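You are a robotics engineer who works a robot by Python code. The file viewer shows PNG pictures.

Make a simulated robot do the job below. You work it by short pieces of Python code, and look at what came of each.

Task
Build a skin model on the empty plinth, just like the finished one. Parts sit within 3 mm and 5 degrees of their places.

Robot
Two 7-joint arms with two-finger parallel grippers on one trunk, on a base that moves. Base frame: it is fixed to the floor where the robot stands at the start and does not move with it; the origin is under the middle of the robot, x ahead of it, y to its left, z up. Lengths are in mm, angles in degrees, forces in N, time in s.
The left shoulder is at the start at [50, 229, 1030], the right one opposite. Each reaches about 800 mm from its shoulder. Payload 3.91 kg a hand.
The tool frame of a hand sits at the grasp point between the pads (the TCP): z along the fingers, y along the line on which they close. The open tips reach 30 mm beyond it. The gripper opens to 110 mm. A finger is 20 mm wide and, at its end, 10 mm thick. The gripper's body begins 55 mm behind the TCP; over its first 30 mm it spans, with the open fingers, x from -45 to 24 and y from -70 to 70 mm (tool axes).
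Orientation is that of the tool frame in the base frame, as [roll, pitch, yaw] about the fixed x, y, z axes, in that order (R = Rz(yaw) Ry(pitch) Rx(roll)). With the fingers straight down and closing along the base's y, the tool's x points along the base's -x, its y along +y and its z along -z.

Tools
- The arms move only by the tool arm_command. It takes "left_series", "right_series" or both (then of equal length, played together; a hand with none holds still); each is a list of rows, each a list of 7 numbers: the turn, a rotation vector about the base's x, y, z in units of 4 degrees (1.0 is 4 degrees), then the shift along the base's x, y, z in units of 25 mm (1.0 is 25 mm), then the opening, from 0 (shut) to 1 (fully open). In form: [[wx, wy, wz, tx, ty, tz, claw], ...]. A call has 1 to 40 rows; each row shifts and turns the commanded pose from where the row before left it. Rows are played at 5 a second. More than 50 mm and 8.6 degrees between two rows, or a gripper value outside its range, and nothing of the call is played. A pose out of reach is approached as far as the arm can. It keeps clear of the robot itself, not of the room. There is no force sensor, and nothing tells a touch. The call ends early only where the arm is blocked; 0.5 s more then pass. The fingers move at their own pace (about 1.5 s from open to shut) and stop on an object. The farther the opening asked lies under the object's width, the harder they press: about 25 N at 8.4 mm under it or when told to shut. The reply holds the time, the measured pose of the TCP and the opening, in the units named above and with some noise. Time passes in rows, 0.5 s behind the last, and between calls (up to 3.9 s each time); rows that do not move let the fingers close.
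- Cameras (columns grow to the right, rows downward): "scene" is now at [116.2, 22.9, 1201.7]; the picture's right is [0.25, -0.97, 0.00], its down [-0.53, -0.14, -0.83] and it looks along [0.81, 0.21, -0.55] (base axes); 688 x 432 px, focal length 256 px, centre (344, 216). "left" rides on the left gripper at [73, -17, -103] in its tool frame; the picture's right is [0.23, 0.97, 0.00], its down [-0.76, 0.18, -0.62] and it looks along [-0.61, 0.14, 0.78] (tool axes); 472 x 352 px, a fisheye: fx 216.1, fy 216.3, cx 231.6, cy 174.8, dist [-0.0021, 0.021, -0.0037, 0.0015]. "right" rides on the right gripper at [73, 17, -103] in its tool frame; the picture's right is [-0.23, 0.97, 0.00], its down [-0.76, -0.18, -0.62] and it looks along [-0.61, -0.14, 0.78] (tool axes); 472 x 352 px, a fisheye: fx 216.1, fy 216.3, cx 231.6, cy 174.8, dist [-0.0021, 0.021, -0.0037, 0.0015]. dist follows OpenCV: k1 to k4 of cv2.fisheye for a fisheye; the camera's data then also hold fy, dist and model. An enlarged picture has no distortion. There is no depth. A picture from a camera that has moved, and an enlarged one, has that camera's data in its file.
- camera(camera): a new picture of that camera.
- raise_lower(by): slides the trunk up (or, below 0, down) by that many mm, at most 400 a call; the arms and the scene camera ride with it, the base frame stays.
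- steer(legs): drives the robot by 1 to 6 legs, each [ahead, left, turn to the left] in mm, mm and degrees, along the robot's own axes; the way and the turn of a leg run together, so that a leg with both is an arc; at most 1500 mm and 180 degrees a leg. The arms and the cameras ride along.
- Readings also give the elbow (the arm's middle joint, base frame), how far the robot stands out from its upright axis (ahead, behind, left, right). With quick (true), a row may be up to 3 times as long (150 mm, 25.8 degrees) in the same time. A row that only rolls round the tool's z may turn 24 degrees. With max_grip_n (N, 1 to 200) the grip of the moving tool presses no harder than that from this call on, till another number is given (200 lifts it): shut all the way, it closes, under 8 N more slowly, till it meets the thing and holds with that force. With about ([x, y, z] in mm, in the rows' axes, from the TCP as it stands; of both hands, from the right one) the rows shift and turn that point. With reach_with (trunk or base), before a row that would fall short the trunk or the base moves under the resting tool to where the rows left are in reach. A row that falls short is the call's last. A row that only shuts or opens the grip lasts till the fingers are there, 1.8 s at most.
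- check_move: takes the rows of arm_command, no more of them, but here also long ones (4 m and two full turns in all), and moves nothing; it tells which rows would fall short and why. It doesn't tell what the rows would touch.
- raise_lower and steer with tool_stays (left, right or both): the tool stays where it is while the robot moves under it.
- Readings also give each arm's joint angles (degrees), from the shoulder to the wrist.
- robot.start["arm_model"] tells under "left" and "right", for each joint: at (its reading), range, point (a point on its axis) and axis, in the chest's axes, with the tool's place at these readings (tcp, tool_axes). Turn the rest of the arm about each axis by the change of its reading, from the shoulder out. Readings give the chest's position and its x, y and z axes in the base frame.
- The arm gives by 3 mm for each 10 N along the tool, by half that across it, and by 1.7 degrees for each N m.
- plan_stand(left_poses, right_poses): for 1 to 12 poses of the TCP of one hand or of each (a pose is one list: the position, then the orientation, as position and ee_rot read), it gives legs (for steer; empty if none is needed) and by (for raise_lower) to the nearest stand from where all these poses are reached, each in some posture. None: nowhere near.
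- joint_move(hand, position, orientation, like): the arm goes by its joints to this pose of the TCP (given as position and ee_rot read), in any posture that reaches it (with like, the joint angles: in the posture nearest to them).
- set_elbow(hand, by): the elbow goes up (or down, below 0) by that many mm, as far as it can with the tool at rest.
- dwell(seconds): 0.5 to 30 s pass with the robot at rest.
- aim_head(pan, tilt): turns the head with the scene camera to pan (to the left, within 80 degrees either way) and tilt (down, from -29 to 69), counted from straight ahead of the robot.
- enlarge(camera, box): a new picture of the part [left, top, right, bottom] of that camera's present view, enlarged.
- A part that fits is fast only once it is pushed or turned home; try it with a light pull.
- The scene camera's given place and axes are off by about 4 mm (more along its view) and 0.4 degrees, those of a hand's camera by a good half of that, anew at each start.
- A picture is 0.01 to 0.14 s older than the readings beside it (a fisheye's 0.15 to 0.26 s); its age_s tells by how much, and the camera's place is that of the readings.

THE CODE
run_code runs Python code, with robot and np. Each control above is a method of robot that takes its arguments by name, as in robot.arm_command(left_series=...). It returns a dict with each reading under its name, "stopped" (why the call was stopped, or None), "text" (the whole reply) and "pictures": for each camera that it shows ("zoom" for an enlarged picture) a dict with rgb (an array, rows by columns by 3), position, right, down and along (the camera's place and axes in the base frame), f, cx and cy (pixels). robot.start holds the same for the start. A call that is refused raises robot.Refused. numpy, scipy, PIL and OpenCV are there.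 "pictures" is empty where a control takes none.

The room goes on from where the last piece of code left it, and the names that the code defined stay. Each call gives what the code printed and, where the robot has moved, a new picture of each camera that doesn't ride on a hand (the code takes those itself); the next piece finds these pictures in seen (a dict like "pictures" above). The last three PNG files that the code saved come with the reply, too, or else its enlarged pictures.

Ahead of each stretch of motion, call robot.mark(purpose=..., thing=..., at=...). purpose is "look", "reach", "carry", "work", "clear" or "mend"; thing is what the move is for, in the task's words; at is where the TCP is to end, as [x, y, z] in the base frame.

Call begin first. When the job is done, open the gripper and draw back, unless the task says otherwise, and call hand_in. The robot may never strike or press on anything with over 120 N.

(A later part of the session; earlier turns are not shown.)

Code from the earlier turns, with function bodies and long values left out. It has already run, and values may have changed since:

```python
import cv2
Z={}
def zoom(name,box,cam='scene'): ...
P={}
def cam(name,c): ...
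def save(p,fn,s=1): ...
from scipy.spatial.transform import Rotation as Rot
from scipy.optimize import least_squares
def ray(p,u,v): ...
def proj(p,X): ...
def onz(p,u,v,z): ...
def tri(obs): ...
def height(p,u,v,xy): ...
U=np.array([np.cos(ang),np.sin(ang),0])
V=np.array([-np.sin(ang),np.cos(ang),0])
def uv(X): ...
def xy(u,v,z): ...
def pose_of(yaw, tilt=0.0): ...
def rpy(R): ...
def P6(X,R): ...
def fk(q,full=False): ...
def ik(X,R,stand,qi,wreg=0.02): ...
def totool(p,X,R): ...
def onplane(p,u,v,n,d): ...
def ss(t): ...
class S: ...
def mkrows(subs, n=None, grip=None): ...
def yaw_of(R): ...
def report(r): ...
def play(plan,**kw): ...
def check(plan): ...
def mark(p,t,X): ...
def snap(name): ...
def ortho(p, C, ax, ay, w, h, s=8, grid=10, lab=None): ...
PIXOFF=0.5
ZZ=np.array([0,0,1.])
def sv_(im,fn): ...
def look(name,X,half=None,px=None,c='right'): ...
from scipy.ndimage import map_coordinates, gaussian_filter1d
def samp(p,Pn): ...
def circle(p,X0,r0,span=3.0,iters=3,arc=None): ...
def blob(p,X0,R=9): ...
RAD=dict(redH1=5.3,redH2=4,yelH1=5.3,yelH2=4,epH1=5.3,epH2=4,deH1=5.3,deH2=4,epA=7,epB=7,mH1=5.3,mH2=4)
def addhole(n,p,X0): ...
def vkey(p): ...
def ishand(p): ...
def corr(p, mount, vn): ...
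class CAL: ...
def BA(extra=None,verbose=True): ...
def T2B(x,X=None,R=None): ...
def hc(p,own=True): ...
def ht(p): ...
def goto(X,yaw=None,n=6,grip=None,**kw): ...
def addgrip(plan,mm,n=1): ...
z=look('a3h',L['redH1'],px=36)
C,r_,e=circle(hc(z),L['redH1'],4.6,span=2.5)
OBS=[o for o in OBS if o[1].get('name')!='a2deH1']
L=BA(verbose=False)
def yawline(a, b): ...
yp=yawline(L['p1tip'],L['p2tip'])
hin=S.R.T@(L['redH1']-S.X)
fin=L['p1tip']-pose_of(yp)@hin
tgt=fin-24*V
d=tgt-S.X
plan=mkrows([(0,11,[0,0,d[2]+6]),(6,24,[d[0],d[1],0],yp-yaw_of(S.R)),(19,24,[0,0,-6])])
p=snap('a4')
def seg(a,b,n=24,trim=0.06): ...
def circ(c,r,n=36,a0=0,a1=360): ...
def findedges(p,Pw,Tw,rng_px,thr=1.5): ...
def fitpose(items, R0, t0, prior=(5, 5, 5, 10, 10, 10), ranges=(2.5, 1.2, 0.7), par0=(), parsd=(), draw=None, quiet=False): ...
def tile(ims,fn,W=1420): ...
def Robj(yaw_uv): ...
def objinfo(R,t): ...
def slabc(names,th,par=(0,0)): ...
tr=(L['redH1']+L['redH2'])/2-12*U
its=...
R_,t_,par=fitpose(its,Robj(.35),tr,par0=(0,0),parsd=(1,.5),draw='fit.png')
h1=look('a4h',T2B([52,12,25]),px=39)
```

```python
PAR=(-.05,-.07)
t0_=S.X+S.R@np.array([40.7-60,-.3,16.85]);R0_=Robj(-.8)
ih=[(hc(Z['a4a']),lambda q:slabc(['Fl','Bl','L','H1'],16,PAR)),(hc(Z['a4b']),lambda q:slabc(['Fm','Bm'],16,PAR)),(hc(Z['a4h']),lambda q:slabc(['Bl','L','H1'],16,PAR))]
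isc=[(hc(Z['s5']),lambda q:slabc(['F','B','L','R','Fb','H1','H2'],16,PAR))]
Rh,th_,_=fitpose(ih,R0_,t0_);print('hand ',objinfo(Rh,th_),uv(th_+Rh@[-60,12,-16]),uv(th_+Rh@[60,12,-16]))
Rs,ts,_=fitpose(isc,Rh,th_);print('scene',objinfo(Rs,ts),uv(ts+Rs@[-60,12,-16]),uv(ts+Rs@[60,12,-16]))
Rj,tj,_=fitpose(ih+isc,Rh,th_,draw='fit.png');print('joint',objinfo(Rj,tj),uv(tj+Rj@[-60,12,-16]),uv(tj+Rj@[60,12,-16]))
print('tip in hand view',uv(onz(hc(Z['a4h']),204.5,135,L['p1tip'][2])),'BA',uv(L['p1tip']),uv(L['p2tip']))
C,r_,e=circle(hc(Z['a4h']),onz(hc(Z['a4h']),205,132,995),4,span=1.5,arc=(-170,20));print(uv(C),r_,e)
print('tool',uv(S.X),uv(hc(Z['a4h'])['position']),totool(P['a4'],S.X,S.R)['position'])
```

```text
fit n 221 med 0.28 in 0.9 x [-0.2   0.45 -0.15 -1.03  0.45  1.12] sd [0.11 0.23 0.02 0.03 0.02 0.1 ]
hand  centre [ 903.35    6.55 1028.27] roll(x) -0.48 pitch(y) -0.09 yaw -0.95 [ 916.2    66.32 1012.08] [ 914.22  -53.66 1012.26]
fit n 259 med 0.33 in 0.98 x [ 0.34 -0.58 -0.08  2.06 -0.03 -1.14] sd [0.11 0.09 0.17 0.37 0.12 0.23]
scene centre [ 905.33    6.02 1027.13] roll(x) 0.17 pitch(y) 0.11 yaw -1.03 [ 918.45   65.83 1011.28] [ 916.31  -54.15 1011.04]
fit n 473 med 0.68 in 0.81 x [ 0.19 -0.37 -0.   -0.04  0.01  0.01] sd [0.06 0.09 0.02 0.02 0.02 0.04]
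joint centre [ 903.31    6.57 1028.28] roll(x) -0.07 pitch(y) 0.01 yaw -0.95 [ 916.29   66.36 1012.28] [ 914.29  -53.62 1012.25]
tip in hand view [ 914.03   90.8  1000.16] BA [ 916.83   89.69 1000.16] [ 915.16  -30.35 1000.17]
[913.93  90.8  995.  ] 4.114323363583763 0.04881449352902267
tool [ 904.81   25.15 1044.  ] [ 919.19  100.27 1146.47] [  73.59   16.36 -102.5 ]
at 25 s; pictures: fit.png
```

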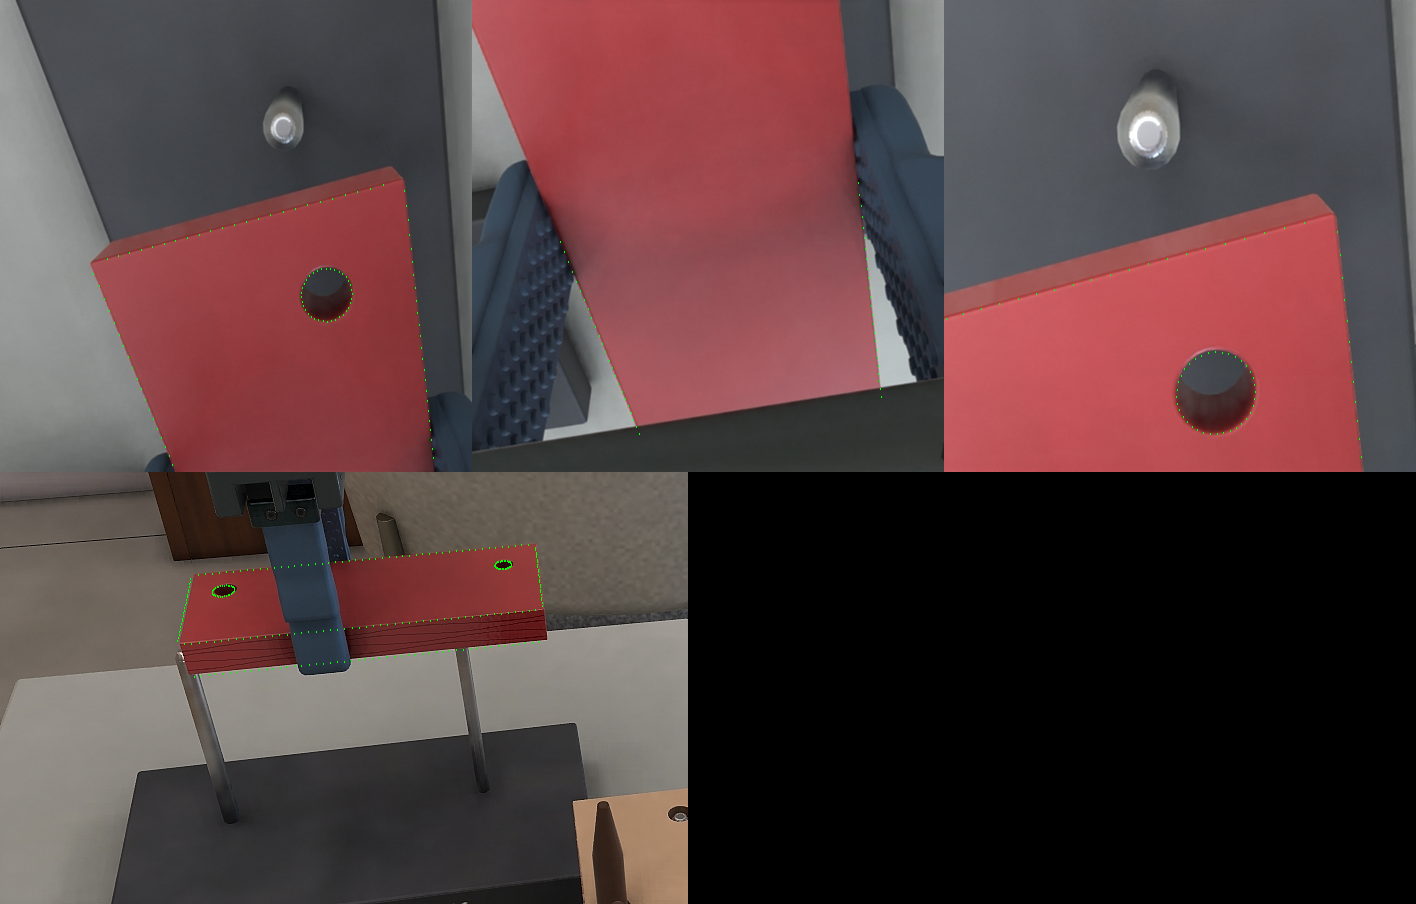

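```python
def linefit(p,a,b,n=40,rg=2.5):
    a=np.array(a,float);b=np.array(b,float)
    for r_ in(rg,1.0):
        Pw,Tw=seg(a,b,n,0);dep=np.median((Pw-p['position'])@np.array(p['along']))
        ok,m,nrm=findedges(p,Pw,Tw,max(2.5,r_*p['f']/dep))
        Q=np.array([onz(p,u,v,a[2]) for u,v in m[ok]]);t=Tw[0];nn=np.cross(ZZ,t)
        s_=(Q-a)@t;o=(Q-a)@nn
        f=least_squares(lambda c:c[0]+c[1]*s_-o,[np.median(o),0],loss='cauchy',f_scale=.15)
        ln=np.linalg.norm(b-a);a,b=a+nn*f.x[0],b+nn*(f.x[0]+f.x[1]*ln)
    d=uv(b)-uv(a);an=(np.degrees(np.arctan2(d[1],d[0]))+45)%90-45
    return uv(a),uv(b),round(an,2),int(ok.sum()),round(float(np.median(np.abs(f.fun))),2)
zw=look('a4w',xy(900,100,903),px=75);zc=hc(zw)
sv_(ortho(zc,xy(900,70,903),-V,U,160,150,s=6,lab=(-1,1)),'top.png')
print('a4 front',linefit(zc,xy(845,132,902),xy(844,75,902),rg=4))
print('a4 back',linefit(zc,xy(961,132,902),xy(960,15,902),rg=4))
print('a4 left',linefit(zc,xy(850,139,902),xy(955,138,902),rg=4))
za=hc(Z['a0p'])
print('a0 back',linefit(za,xy(963,130,902),xy(961,-50,902),rg=4))
print('a0 left',linefit(za,xy(852,139,902),xy(955,138,902),rg=4))
zs=hc(Z['e2'])
print('sc back',linefit(zs,xy(963,130,903),xy(961,-70,903),rg=5))
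print('sc left',linefit(zs,xy(852,139,903),xy(955,138,903),rg=4))
```

```text
a4 front (array([842.1 , 132.05, 902.  ]), array([841.37,  75.05, 902.  ]), np.float64(-0.74), 40, 0.0)
a4 back (array([962.7 , 131.99, 902.  ]), array([961.3 ,  14.99, 902.  ]), np.float64(-0.69), 39, 0.0)
a4 left (array([850.03, 141.85, 902.  ]), array([955.02, 140.55, 902.  ]), np.float64(-0.71), 26, 0.0)
a0 back (array([965.59, 129.97, 902.  ]), array([963.05, -50.02, 902.  ]), np.float64(-0.81), 39, 0.0)
a0 left (array([852.01, 140.2 , 902.  ]), array([955.01, 138.66, 902.  ]), np.float64(-0.85), 40, 0.0)
sc back (array([963.97, 129.99, 903.  ]), array([962.16, -70.01, 903.  ]), np.float64(-0.52), 38, 0.0)
sc left (array([852.01, 140.31, 903.  ]), array([955.02, 139.76, 903.  ]), np.float64(-0.3), 40, 0.0)
at 25 s; pictures: top.png
```

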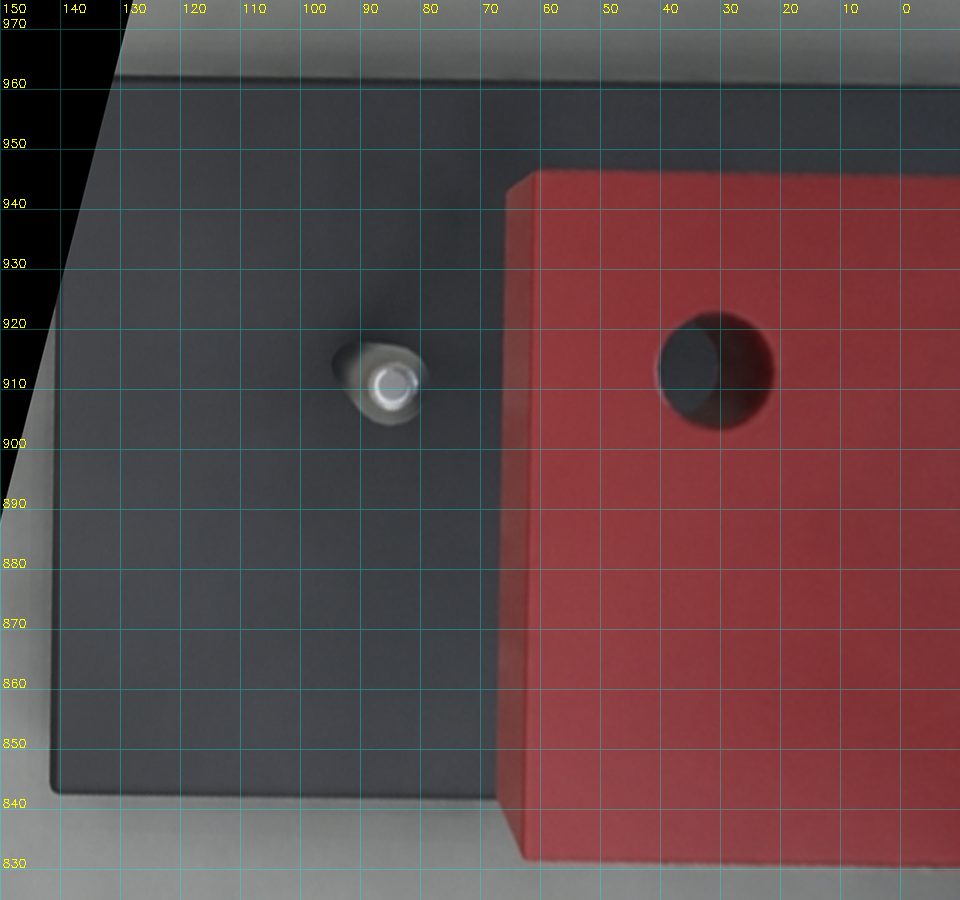

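```python
d=-2.1*U+24.4*V
r=play(mkrows([(0,5,d,0.24),(2,11,[0,0,-21])]))
p=snap('a5')
ha=look('a5a',T2B([45,0,17]),px=62);hb=look('a5b',T2B([-10,0,17]),px=62);h1=look('a5h',T2B([48,12,25]),px=39)
s=look('s6',xy(905,25,980),px=36,c='scene')
tile([ha['rgb'],h1['rgb'],s['rgb']],'v.png')
```

```text
stopped None | cmd [ 902.71   49.55 1023.  ] -76.46 | meas-cmd(uv) [-0.88  0.77 -0.2 ] rot [0.05 0.22 0.06] | gap 55.3 | q [99.8, 38.5, -113.3, 51.8, -73.0, 81.6, -38.2] elbow [ 702.15 -168.33 1251.9 ] chest z 1215.5 t 27.1
at 27 s; pictures: scene, v.png
```

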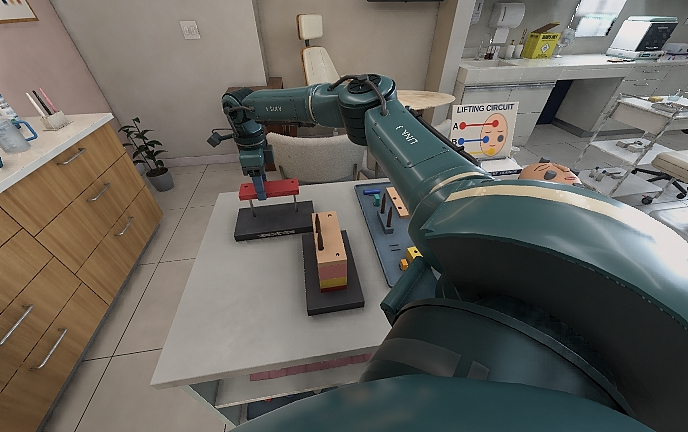

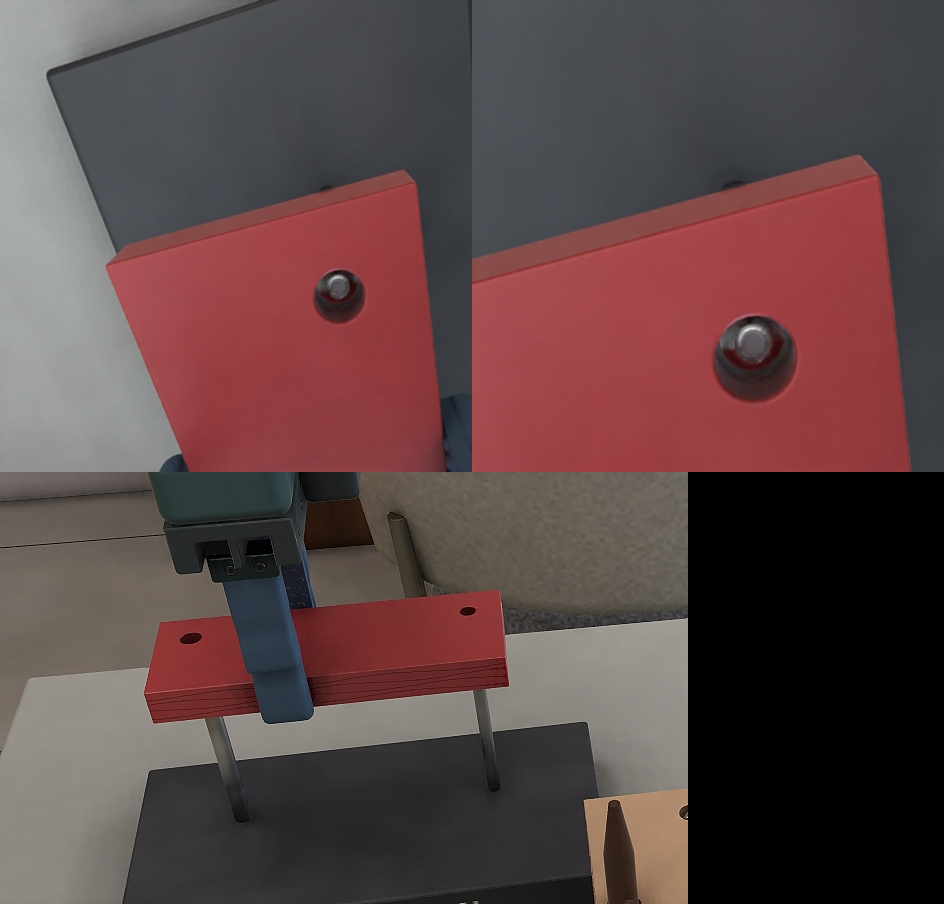

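```python
r=play(mkrows([(0,12,[0,0,936.3-S.X[2]])]))
p=snap('a6')
ha=look('a6a',T2B([45,0,17]),px=75)
s=look('s7',xy(905,25,940),px=36,c='scene')
tile([ha['rgb'],s['rgb']],'v.png')
Rs,ts,_=fitpose([(hc(s),lambda q:slabc(['F','B','L','R','Fb'],16,PAR))],Robj(-.75),xy(904,30,919.2));print('scene',objinfo(Rs,ts))
```

```text
stopped None | cmd [902.71  49.55 936.3 ] -76.46 | meas-cmd(uv) [ 0.21 -0.23  0.9 ] rot [0.05 0.22 0.16] | gap 55.3 | q [90.0, 36.5, -112.9, 47.9, -74.0, 73.2, -39.8] elbow [ 700.82 -158.82 1208.2 ] chest z 1215.5 t 29.8
fit n 187 med 0.34 in 0.98 x [ 0.29  0.08  0.37 -1.14 -0.63  1.52] sd [0.17 0.12 0.2  0.5  0.19 0.41]
scene centre [902.74  29.66 920.72] roll(x) -0.01 pitch(y) 0.30 yaw -0.38
at 30 s; pictures: scene, v.png
```

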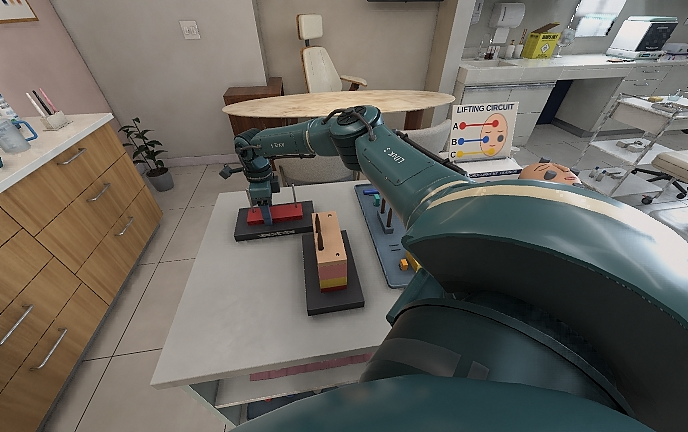

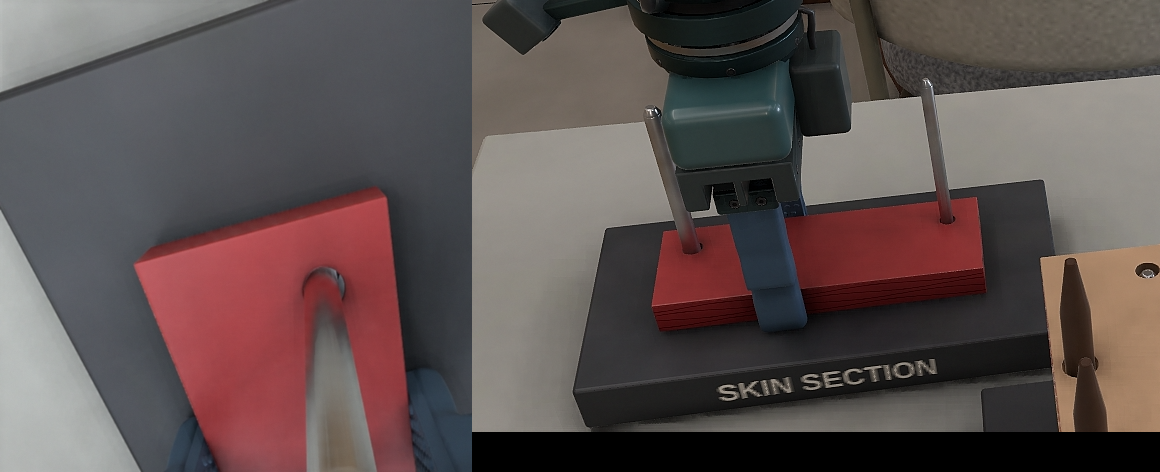

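```python
S.red_final=S.X.copy();S.red_yaw=yaw_of(S.R)
mark('clear','red muscle slab',S.X+[0,0,112])
r=play(([[0,0,0,0,0,0,66/110]],[S.X],[S.R]))
yy=yawline(L['yelH1'],L['yelH2']);bk=pose_of(yy)[:,1]
yc=(L['yelH1']+L['yelH2'])/2-12*bk;print(yy,uv(yc))
tgt=np.array([yc[0],yc[1],975]);d=tgt-S.X
mark('reach','yellow fat slab',[yc[0],yc[1],918])
plan=mkrows([(0,9,[0,0,114]),(8,26,[d[0],d[1],0],yy-yaw_of(S.R)),(18,28,[0,0,d[2]-114])])
for X in plan[1]: print(uv(X).round(),end=';')
check(plan)
r=play(plan)
p=snap('b0');save(p,'b0.png',2)
```

```text
stopped None | cmd [902.71  49.55 936.3 ] -76.46 | meas-cmd(uv) [ 0.33 -0.16  1.  ] rot [0.05 0.22 0.16] | gap 66.4 | q [89.9, 36.5, -112.9, 47.8, -73.9, 73.2, -39.8] elbow [ 700.82 -158.82 1208.2 ] chest z 1215.5 t 30.4
-70.94019667203693 [ 686.45 -368.38  909.07]
[903.  50. 936.];[903.  50. 940.];[903.  50. 951.];[903.  50. 966.];[903.  50. 984.];[ 903.   50. 1003.];[ 903.   50. 1021.];[ 903.   50. 1036.];[ 903.   50. 1046.];[ 901.   46. 1050.];[ 895.   35. 1050.];[ 887.   19. 1050.];[ 875.   -3. 1050.];[ 862.  -29. 1050.];[ 847.  -59. 1050.];[ 830.  -91. 1050.];[ 813. -125. 1050.];[ 795. -159. 1050.];[ 777. -194. 1050.];[ 759. -228. 1048.];[ 743. -260. 1042.];[ 727. -290. 1034.];[ 714. -316. 1024.];[ 702. -337. 1013.];[ 694. -354. 1002.];[ 688. -365.  991.];[ 686. -368.  983.];[ 686. -368.  977.];[ 686. -368.  975.];every row is in reach
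stopped None | cmd [ 686.45 -368.38  975.  ] -70.94 | meas-cmd(uv) [-0.46  0.27  1.  ] rot [-0.19 -0.07  0.04] | gap 66.4 | q [107.4, 131.4, -106.2, 120.0, -101.5, 93.2, -64.2] elbow [ 416.79 -505.16 1153.8 ] chest z 1215.4 t 36.3
at 36 s; pictures: scene, b0.png
```

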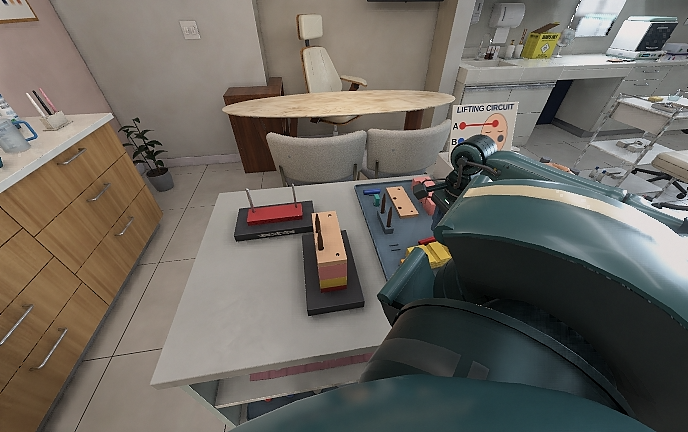

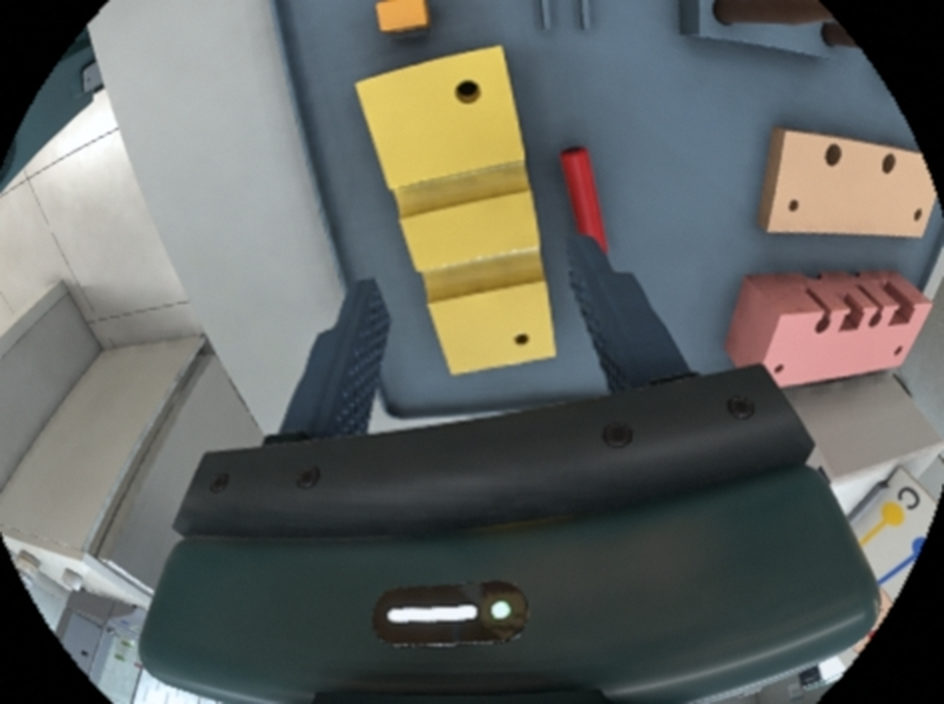

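```python
rs=np.mean([totool(P[k],P[k]['Xm'],P[k]['Rm'])['right'] for k in('a0','a1','a2','a4','a5','a6','b0')],0)
al=np.mean([totool(P[k],P[k]['Xm'],P[k]['Rm'])['along'] for k in('a0','a1','a2','a4','a5','a6','b0')],0)
al/=np.linalg.norm(al);rs-=al*(rs@al);rs/=np.linalg.norm(rs)
nom=dict(position=np.array([73,17,-103.]),right=rs,down=np.cross(al,rs),along=al)
CT=corr(nom,CAL.mh,np.zeros(6));print(CT)
def hk(p,X=None,R=None):
    X=p['Xc'] if X is None else X;R=p['Rc'] if R is None else R
    q=dict(p);q['position']=X+R@CT['position']
    for k in('right','down','along'):q[k]=R@CT[k]
    return q
def intool(Ro,to,X,R):
    e=Rot.from_matrix((R.T@Ro)@np.array([[-1,0,0],[0,1,0],[0,0,-1.]]).T).as_euler('xyz',degrees=True)
    return R.T@(to-X),e
def heldslab(tag,th,X,R,guess,curves=(['Fl','Bl','L','H1'],['Fm','Bm'],['Bl','L','H1']),draw=None,rg=(2.5,1.2,.7)):
    its=[(hk(Z[tag+s]),(lambda c:lambda q:slabc(c,th,PAR))(c)) for s,c in zip('abh',curves)]
    Ro,to,_=fitpose(its,R@np.diag([-1,1,-1.]),X+R@np.array(guess),prior=(.3,3,3,10,10,10),draw=draw,ranges=rg)
    print('in tool',*intool(Ro,to,X,R));return Ro,to
for t in('a4','a5'): heldslab(t,16,P[t]['Xc'],P[t]['Rc'],[-19.3,0,16])
z1=look('b0a',xy(690,-325,909),px=50);z2=look('b0b',xy(690,-410,909),px=50);z3=look('b0w',xy(705,-368,909),px=85)
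def yelc(q): return [seg([-75,-28,0],[-32,-28,0]),seg([-75,28,0],[-32,28,0]),seg([36,-28,0],[75,-28,0]),seg([36,28,0],[75,28,0])]+slabc(['L','R','H1','H2'],28,PAR)
Ry,ty,_=fitpose([(hk(z),yelc) for z in(z1,z2,z3)],Robj(4.95),yc,prior=(.2,.2,3,10,10,10));print(objinfo(Ry,ty))
print('in tool',*intool(Ry,ty,S.X,S.R))
def oo(p,Ro,to,c,w,h,s=7,grid=5,ax=(1,0,0),ay=(0,1,0)):
    return ortho(totool(p,to,Ro),c,ax,ay,w,h,s=s,grid=grid)
sv_(oo(hk(z3),Ry,ty,[0,0,0],160,70,s=8.5),'top.png')
sv_(oo(hk(z3),Ry,ty,[0,35,-21.5],110,70,s=8.5),'top2.png')
```

```text
{'position': array([  74.71,   13.98, -102.96]), 'right': array([-0.23,  0.97,  0.  ]), 'down': array([-0.76, -0.18, -0.63]), 'along': array([-0.61, -0.15,  0.78])}
fit n 221 med 0.28 in 0.9 x [-0.19  0.26 -0.06 -0.07 -0.09  0.82] sd [0.11 0.23 0.02 0.03 0.02 0.1 ]
in tool [-19.37  -0.09  15.18] [ 0.3  -0.12  0.05]
fit n 217 med 0.25 in 0.91 x [-0.02  0.14 -0.1  -0.12 -0.09  0.81] sd [0.11 0.22 0.02 0.03 0.02 0.1 ]
in tool [-19.36  -0.13  15.19] [0.14 0.01 0.1 ]
fit n 437 med 0.3 in 1.0 x [ 0.08 -0.3  -0.02  0.08 -0.14 -1.26] sd [0.08 0.13 0.01 0.02 0.02 0.06]
centre [ 686.5  -368.53  907.8 ] roll(x) 0.31 pitch(y) -0.02 yaw 4.93
in tool [-0.15  0.03 67.2 ] [-0.31 -0.02  0.03]
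at 36 s; pictures: top.png, top2.png
```

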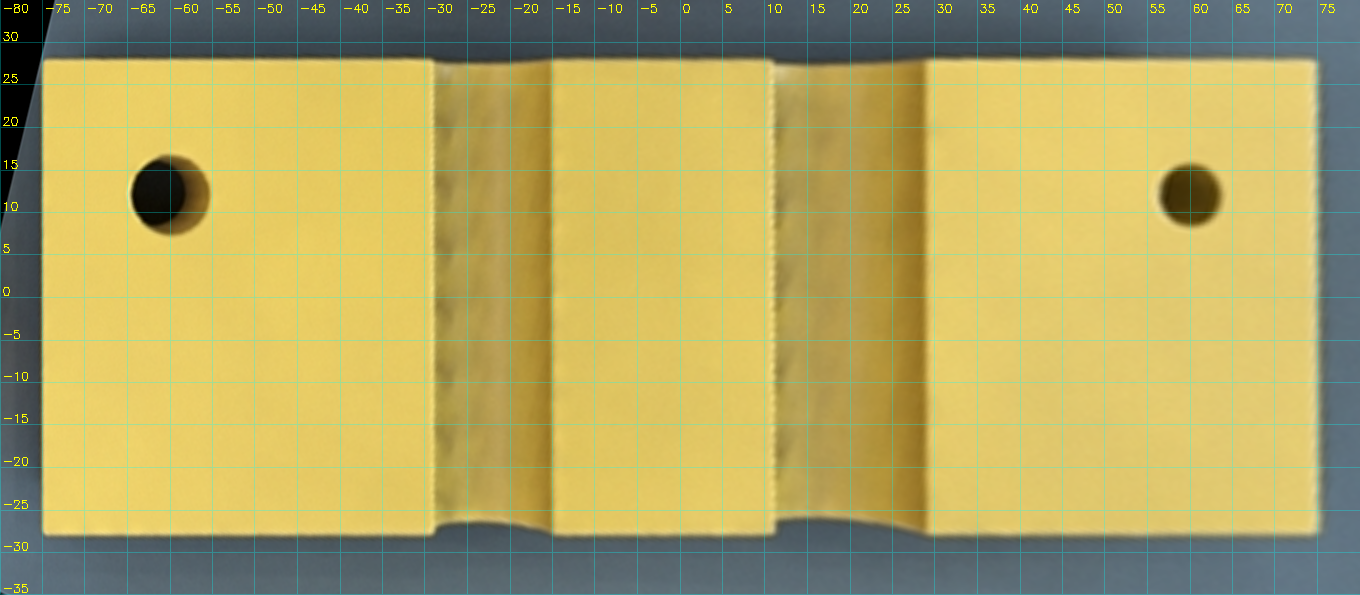

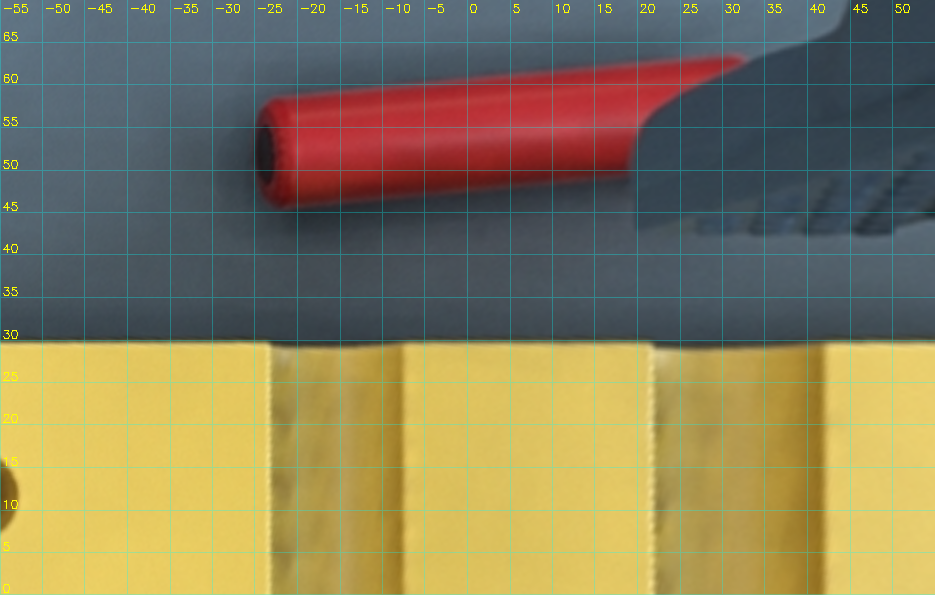

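```python
tgt=np.array([ty[0],ty[1],ty[2]+10])
r=play(addgrip(goto(tgt,n=8,grip=(0,2,64/110)),42))
PC=S.red_final+pose_of(S.red_yaw)@np.array([-19.36,-.11,0]);print(uv(PC))
tgt=np.array([PC[0],PC[1],1047.]);d=tgt-S.X
mark('carry','yellow fat slab',[PC[0],PC[1],958])
dv=(d@V)*V;du=(d@U)*U
plan=mkrows([(0,11,[0,0,d[2]+8]),(6,25,dv,S.red_yaw-yaw_of(S.R)),(5,22,du),(21,26,[0,0,-8])])
for X in plan[1]: print(uv(X).round(),end=';')
check(plan)
assert 53<r['right_finger_gap']<57
r=play(plan)
p=snap('b1')
ha=look('b1a',T2B([55,0,10]),px=62);hb=look('b1b',T2B([-25,0,10]),px=62);h1=look('b1h',T2B([62,12,15]),px=39)
s=look('s8',xy(905,25,990),px=36,c='scene')
tile([ha['rgb'],hb['rgb'],h1['rgb'],s['rgb']],'v.png')
```

```text
stopped None | cmd [ 686.5  -368.53  917.8 ] -70.94 | meas-cmd(uv) [-0.09  0.01 -0.3 ] rot [-0.19 -0.07  0.04] | gap 55.8 | q [107.7, 131.0, -116.9, 117.1, -106.6, 83.7, -64.4] elbow [ 422.37 -505.53 1145.8 ] chest z 1213.2 t 38.7
[902.41  30.19 936.3 ]
[ 686. -369.  918.];[ 686. -369.  921.];[ 686. -369.  930.];[ 686. -369.  943.];[ 686. -369.  959.];[ 686. -369.  977.];[ 689. -369.  996.];[ 695. -365. 1014.];[ 704. -356. 1030.];[ 717. -342. 1043.];[ 732. -323. 1052.];[ 748. -300. 1055.];[ 766. -274. 1055.];[ 785. -246. 1055.];[ 804. -216. 1055.];[ 823. -185. 1055.];[ 841. -153. 1055.];[ 857. -122. 1055.];[ 872.  -92. 1055.];[ 885.  -64. 1055.];[ 894.  -38. 1055.];[ 900.  -15. 1055.];[ 902.    4. 1054.];[ 902.   18. 1052.];[ 902.   27. 1050.];[ 902.   30. 1048.];[ 902.   30. 1047.];every row is in reach
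stopped None | cmd [ 902.41   30.19 1047.  ] -76.46 | meas-cmd(uv) [-1.52 -0.05  1.1 ] rot [ 0.12 -0.07  0.16] | gap 55.8 | q [93.9, 44.1, -92.7, 56.3, -87.6, 91.3, -36.6] elbow [ 702.74 -201.67 1226.8 ] chest z 1214.1 t 44.2
at 44 s; pictures: scene, v.png
```

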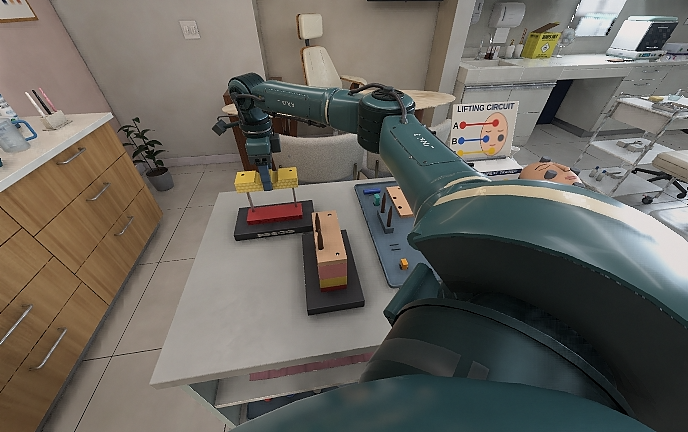

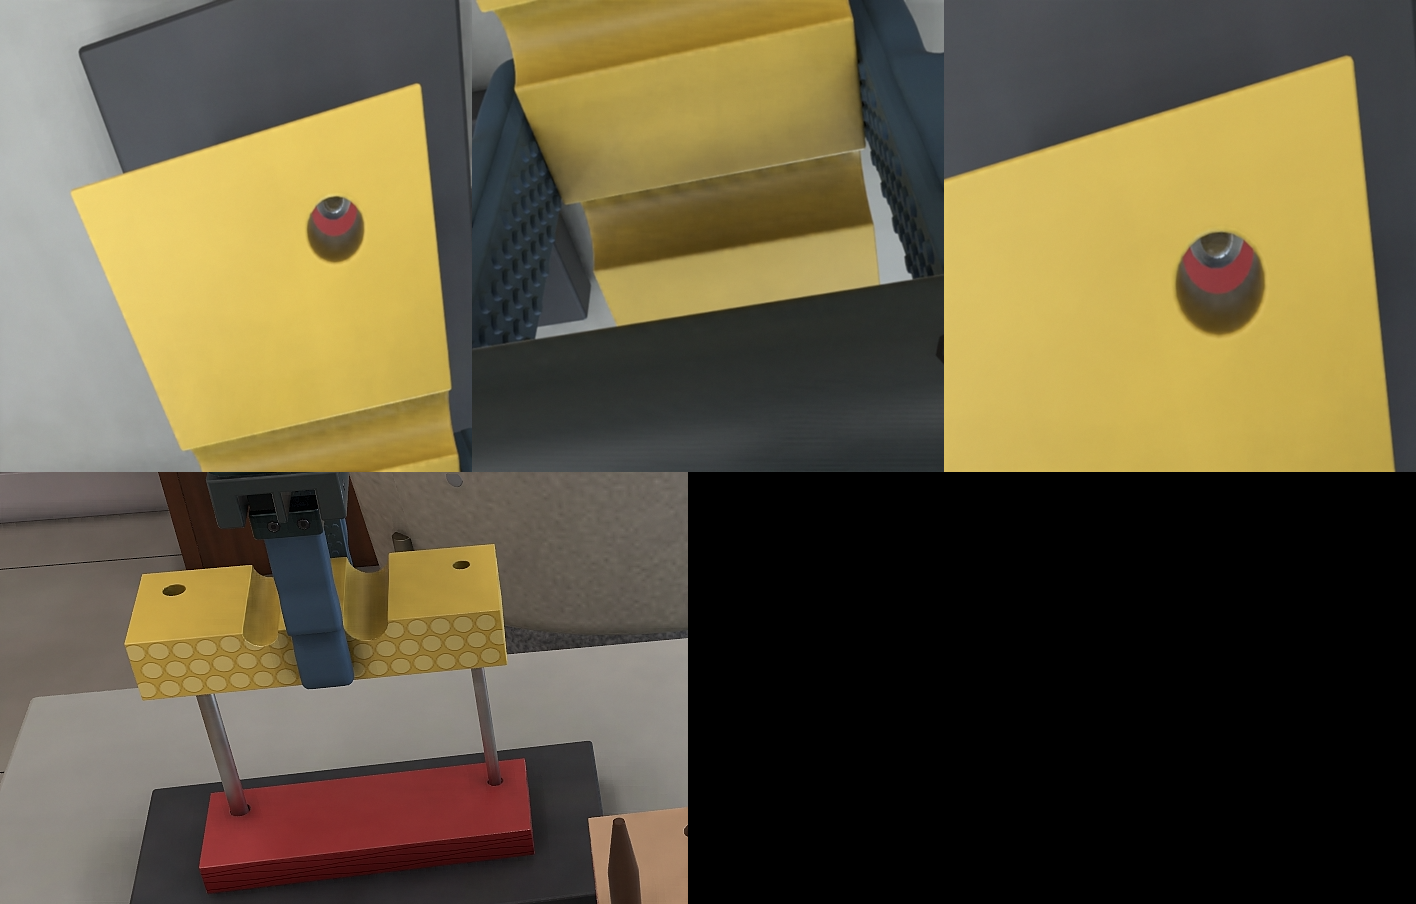

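```python
def yelh(q): return [seg([-75,-28,0],[-32,-28,0]),seg([-75,28,0],[-32,28,0]),seg([-14,-28,0],[10,-28,0],12),seg([-14,28,0],[10,28,0],12),seg([30,28,0],[50,28,0],12),seg([30,-28,0],[50,-28,0],12)]+slabc(['L','H1'],28,PAR)
Ro,to,_=fitpose([(hk(Z['b1'+s]),yelh) for s in 'abh'],S.R@np.diag([-1,1,-1.]),S.X+S.R@[0,0,10],prior=(.3,3,3,10,10,10));print(objinfo(Ro,to),*intool(Ro,to,S.X,S.R))
print('holes (bottom)',uv(to+Ro@[-60,12,-28]),uv(to+Ro@[60,12,-28]))
print('tip',uv(onz(hk(Z['b1h']),1216-944,240,1000.7)))
def plinth(tag,rg=3):
    z=hk(look(tag+'w',xy(900,110,903),px=60))
    f=linefit(z,xy(843,134,903),xy(842.5,105,903),rg=rg);b=linefit(z,xy(963,132,903),xy(962.3,60,903),rg=rg);l=linefit(z,xy(850,141,903),xy(955,140,903),rg=rg)
    print('front',f,'\nback',b,'\nleft',l)
    return f,b,l
plinth('b1')
zc=hk(Z['a4w']);print('a4 ref',linefit(zc,xy(843,134,903),xy(842.5,105,903),rg=3),linefit(zc,xy(963,132,903),xy(962.3,60,903),rg=3),linefit(zc,xy(850,141,903),xy(955,140,903),rg=3),uv(onz(hk(Z['a4h']),204.5,135,1000.7)))
```

```text
fit n 233 med 0.29 in 0.98 x [ 0.21 -0.75  0.   -0.32  0.62  3.36] sd [0.08 0.19 0.02 0.03 0.01 0.09]
centre [ 902.25   30.87 1040.36] roll(x) 0.78 pitch(y) 0.03 yaw -0.55 [ 0.68 -0.17  6.64] [-0.78  0.03 -0.  ]
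holes (bottom) [ 915.21   90.76 1012.56] [ 914.05  -29.23 1012.5 ]
tip [ 914.75   91.01 1000.7 ]
front (array([843.77, 133.99, 903.  ]), array([843.4 , 104.98, 903.  ]), np.float64(-0.72), 37, 0.0) 
back (array([962.59, 132.  , 903.  ]), array([961.98,  60.  , 903.  ]), np.float64(-0.49), 39, 0.0) 
left (array([850.  , 140.74, 903.  ]), array([955.  , 139.74, 903.  ]), np.float64(-0.55), 28, 0.0)
a4 ref (array([843.65, 133.99, 903.  ]), array([843.23, 104.99, 903.  ]), np.float64(-0.84), 40, 0.0) (array([963.89, 131.99, 903.  ]), array([963.14,  59.99, 903.  ]), np.float64(-0.6), 38, 0.0) (array([850.  , 140.74, 903.  ]), array([955.  , 139.63, 903.  ]), np.float64(-0.61), 26, 0.0) [ 915.08   90.02 1000.7 ]
at 44 s; pictures: 147_zoom.png
```

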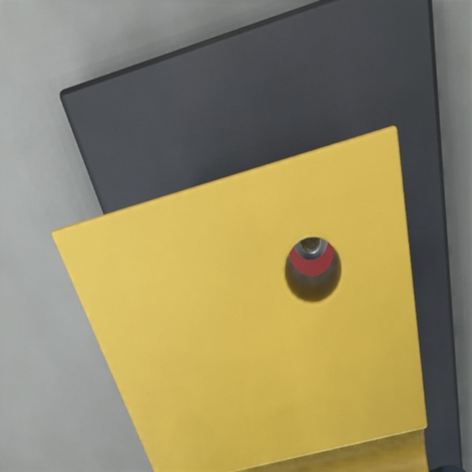

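```python
r=play(mkrows([(0,8,[0,0,-26]),(4,16,[0,0,955-S.X[2]+26])]))
p=snap('b2')
ha=look('b2a',T2B([45,0,10]),px=75)
s=look('s9',xy(905,25,945),px=36,c='scene')
tile([ha['rgb'],s['rgb']],'v.png')
Rs,ts,_=fitpose([(hc(s),lambda q:slabc(['F','B','L','R'],28,PAR))],Robj(-.6),xy(903,30,948));print('scene',objinfo(Rs,ts))
```

```text
stopped None | cmd [902.41  30.19 955.  ] -76.46 | meas-cmd(uv) [-0.19 -0.49  0.9 ] rot [-0.1  -0.02 -0.14] | gap 55.8 | q [84.4, 42.9, -93.6, 54.4, -89.0, 81.6, -36.9] elbow [ 703.53 -192.8  1189.6 ] chest z 1214.1 t 48.0
fit n 131 med 0.29 in 1.0 x [ 0.67  0.08  0.4  -2.34 -1.19  1.56] sd [0.24 0.11 0.31 0.7  0.27 0.54]
scene centre [900.44  29.42 949.56] roll(x) 0.08 pitch(y) 0.67 yaw -0.20
at 48 s; pictures: scene, v.png
```

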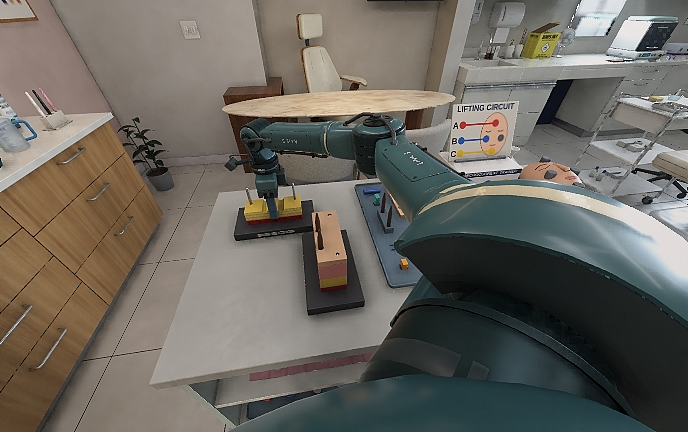

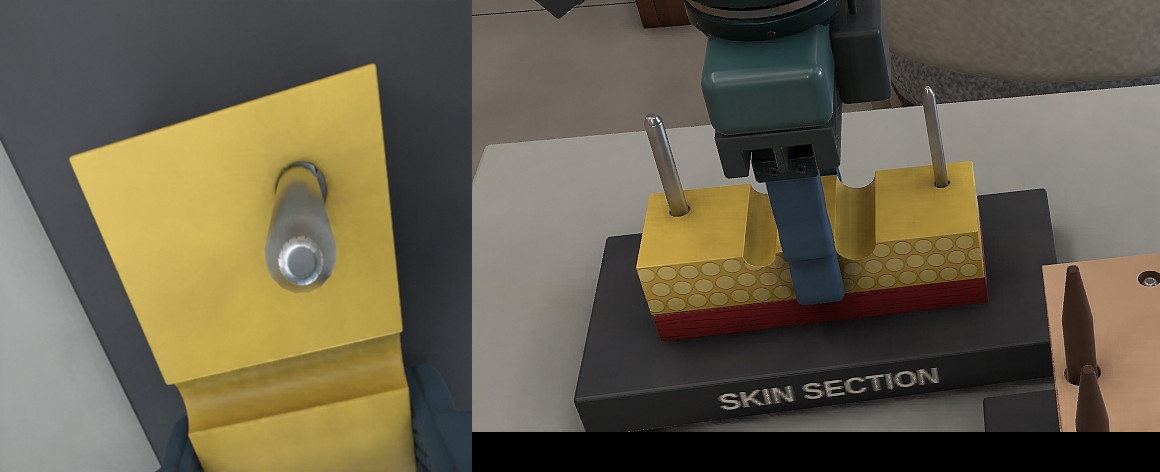

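```python
mark('clear','yellow fat slab',S.X+[0,0,95])
r=play(([[0,0,0,0,0,0,68/110]],[S.X],[S.R]))
av=ty+Ry@np.array([5,54.6,-21.5]);ya=14.1+4.93+5.2-180;print(uv(av),ya)
tgt=np.array([av[0],av[1],965]);d=tgt-S.X
mark('reach','red vessel',[av[0],av[1],915])
plan=mkrows([(0,8,[0,0,95]),(6,24,[d[0],d[1],0],ya-yaw_of(S.R)),(17,27,[0,0,d[2]-95])])
for X in plan[1]: print(uv(X).round(),end=';')
check(plan)
r=play(plan)
p=snap('c0');save(p,'c0.png',2)
z=look('c0a',av,px=50)
sv_(ortho(hk(z),av,-V,U,90,50,s=12,grid=5,lab=(-1,1)),'top.png')
```

```text
stopped None | cmd [902.41  30.19 955.  ] -76.46 | meas-cmd(uv) [ 0.08 -0.66  1.1 ] rot [-0.    0.   -0.14] | gap 67.7 | q [84.4, 42.9, -93.6, 54.2, -89.0, 81.6, -37.0] elbow [ 706.12 -193.97 1190.9 ] chest z 1214.2 t 48.5
[ 741.44 -368.82  886.6 ] -155.77
[902.  30. 955.];[902.  30. 959.];[902.  30. 970.];[902.  30. 985.];[ 902.   30. 1002.];[ 902.   30. 1020.];[ 902.   30. 1035.];[ 901.   27. 1046.];[ 897.   17. 1050.];[ 890.    1. 1050.];[ 882.  -20. 1050.];[ 872.  -45. 1050.];[ 861.  -73. 1050.];[ 848. -104. 1050.];[ 835. -136. 1050.];[ 822. -169. 1050.];[ 809. -202. 1050.];[ 796. -235. 1050.];[ 783. -265. 1048.];[ 772. -294. 1041.];[ 762. -318. 1032.];[ 753. -339. 1020.];[ 747. -355. 1008.];[ 743. -365.  995.];[ 741. -369.  983.];[ 741. -369.  974.];[ 741. -369.  967.];[ 741. -369.  965.];every row is in reach
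stopped None | cmd [ 741.44 -368.82  965.  ] -155.77 | meas-cmd(uv) [-0.08  0.31 -0.3 ] rot [0.23 0.21 0.17] | gap 67.7 | q [97.4, 119.9, -105.0, 108.0, -96.0, 83.1, 19.6] elbow [ 474.62 -501.12 1191.2 ] chest z 1216.4 t 54.4
at 54 s; pictures: scene, c0.png, top.png
```

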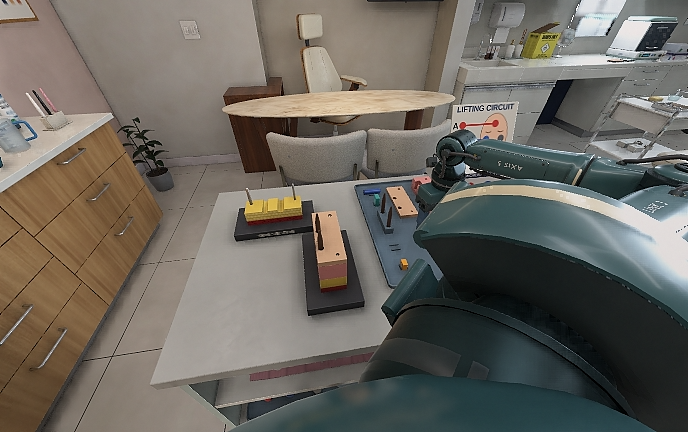

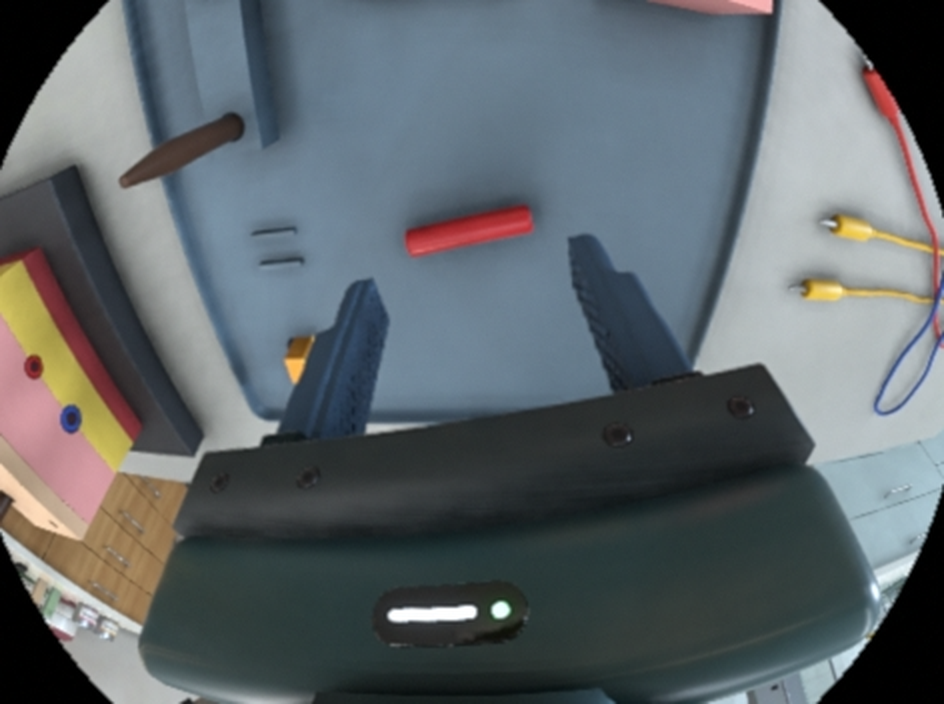

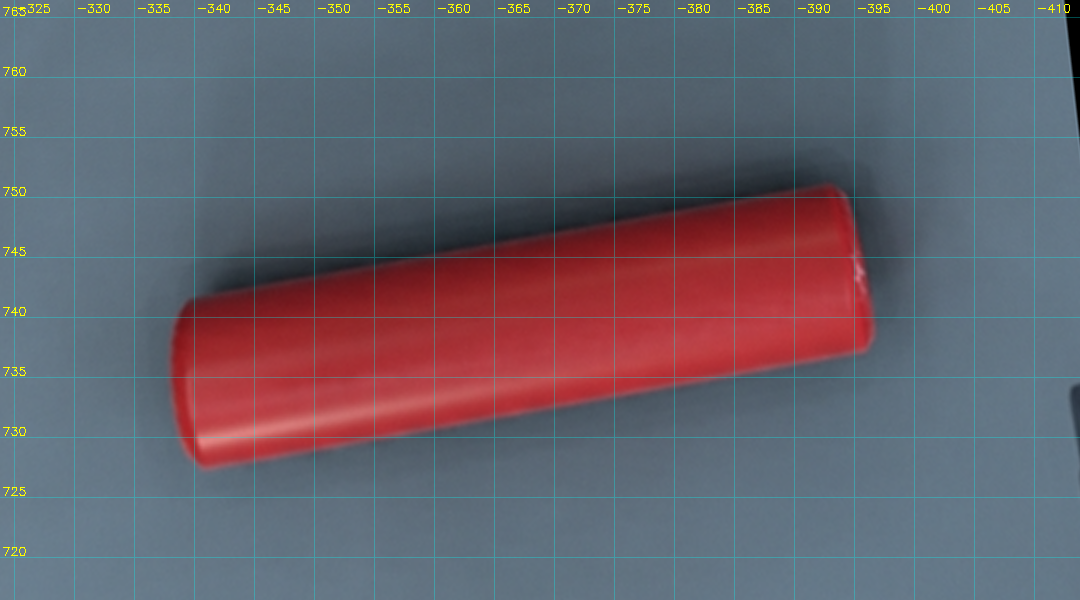

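```python
tgt=xy(740.3,-367.8,914.5)
r=play(addgrip(goto(tgt,yaw=14.1+10-180,n=7,grip=(0,2,66/110)),42))
p=snap('c1');z=look('c1a',T2B([0,0,25]),px=70);save(z,'c1a.png',2)
print(r['right_finger_gap'])
```

```text
stopped None | cmd [ 740.3 -367.8  914.5] -155.9 | meas-cmd(uv) [-0.22 -0.08  0.7 ] rot [ 0.23  0.21 -0.  ] | gap 55.0 | q [96.1, 118.0, -113.2, 105.9, -97.7, 73.7, 20.4] elbow [ 484.25 -497.66 1191.3 ] chest z 1212.4 t 56.7
55.0
at 57 s; pictures: scene, c1a.png
```

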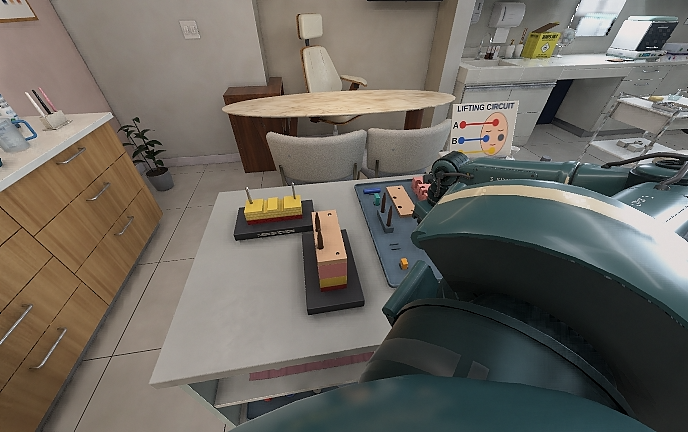

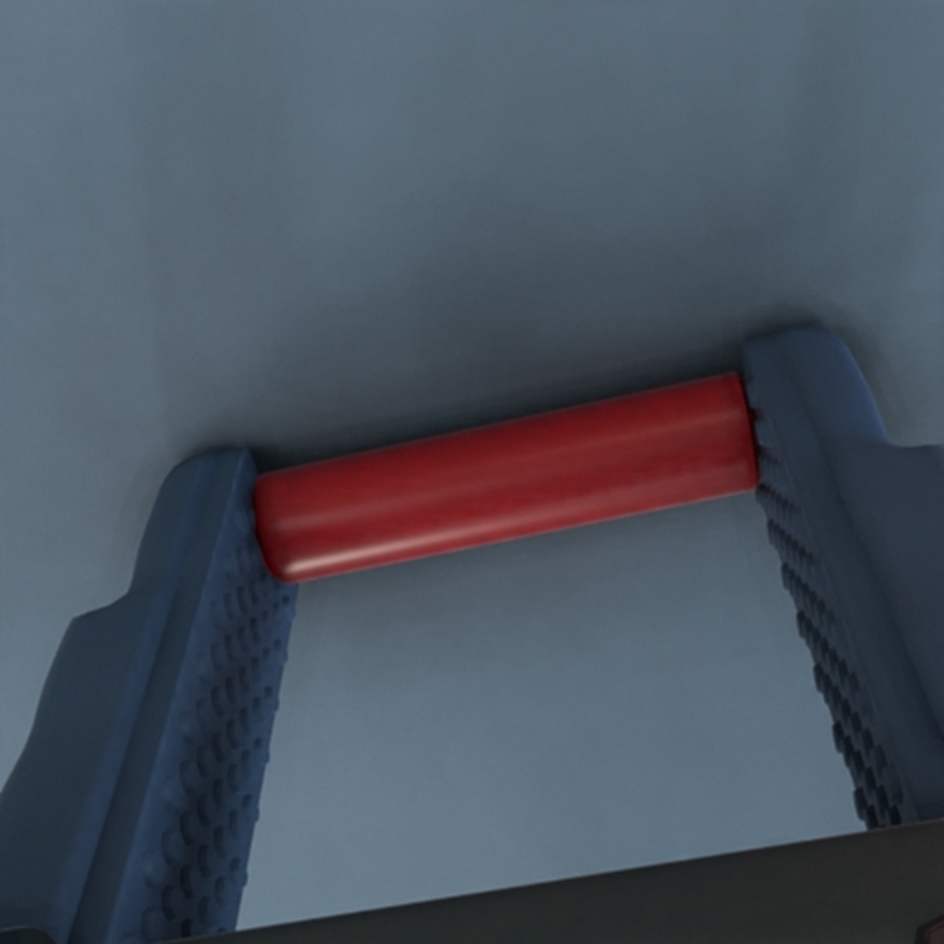

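```python
Rp=pose_of(S.red_yaw);PX=Rp[:,0];PY=Rp[:,1]   # PX: to the model's left, PY: to its back
tgt=PC+22.2*PX;tgt[2]=988;d=tgt-S.X
mark('carry','red vessel',[tgt[0],tgt[1],974])
plan=mkrows([(0,11,[0,0,1052-S.X[2]]),(6,24,(d@V)*V,S.red_yaw-yaw_of(S.R)),(6,22,(d@U)*U),(21,28,[0,0,988-1052])])
for X in plan[1]: print(uv(X).round(),end=';')
check(plan)
r=play(plan)
p=snap('c2');z=look('c2a',T2B([5,0,30]),px=75);z2=look('c2b',T2B([55,0,40]),px=60)
s=look('s10',xy(905,35,955),px=36,c='scene')
tile([z['rgb'],z2['rgb'],s['rgb']],'v.png')
```

```text
[ 740. -368.  914.];[ 740. -368.  918.];[ 740. -368.  926.];[ 740. -368.  940.];[ 740. -368.  956.];[ 740. -368.  974.];[ 740. -368.  993.];[ 742. -364. 1011.];[ 747. -353. 1027.];[ 755. -337. 1040.];[ 766. -315. 1049.];[ 778. -289. 1052.];[ 792. -259. 1052.];[ 806. -227. 1052.];[ 821. -193. 1052.];[ 837. -158. 1052.];[ 851. -123. 1052.];[ 865.  -89. 1052.];[ 877.  -57. 1052.];[ 888.  -27. 1052.];[ 896.   -1. 1052.];[ 901.   21. 1052.];[ 903.   38. 1048.];[ 903.   49. 1039.];[ 903.   52. 1027.];[ 903.   52. 1013.];[ 903.   52. 1001.];[903.  52. 992.];[903.  52. 988.];every row is in reach
stopped None | cmd [902.62  52.39 988.  ] -76.46 | meas-cmd(uv) [-0.19 -0.06  0.1 ] rot [-0.17 -0.14 -0.34] | gap 55.0 | q [88.4, 39.2, -94.7, 51.1, -87.6, 84.8, -36.5] elbow [ 702.24 -173.71 1204.7 ] chest z 1214.3 t 62.6
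at 63 s; pictures: scene, v.png
```

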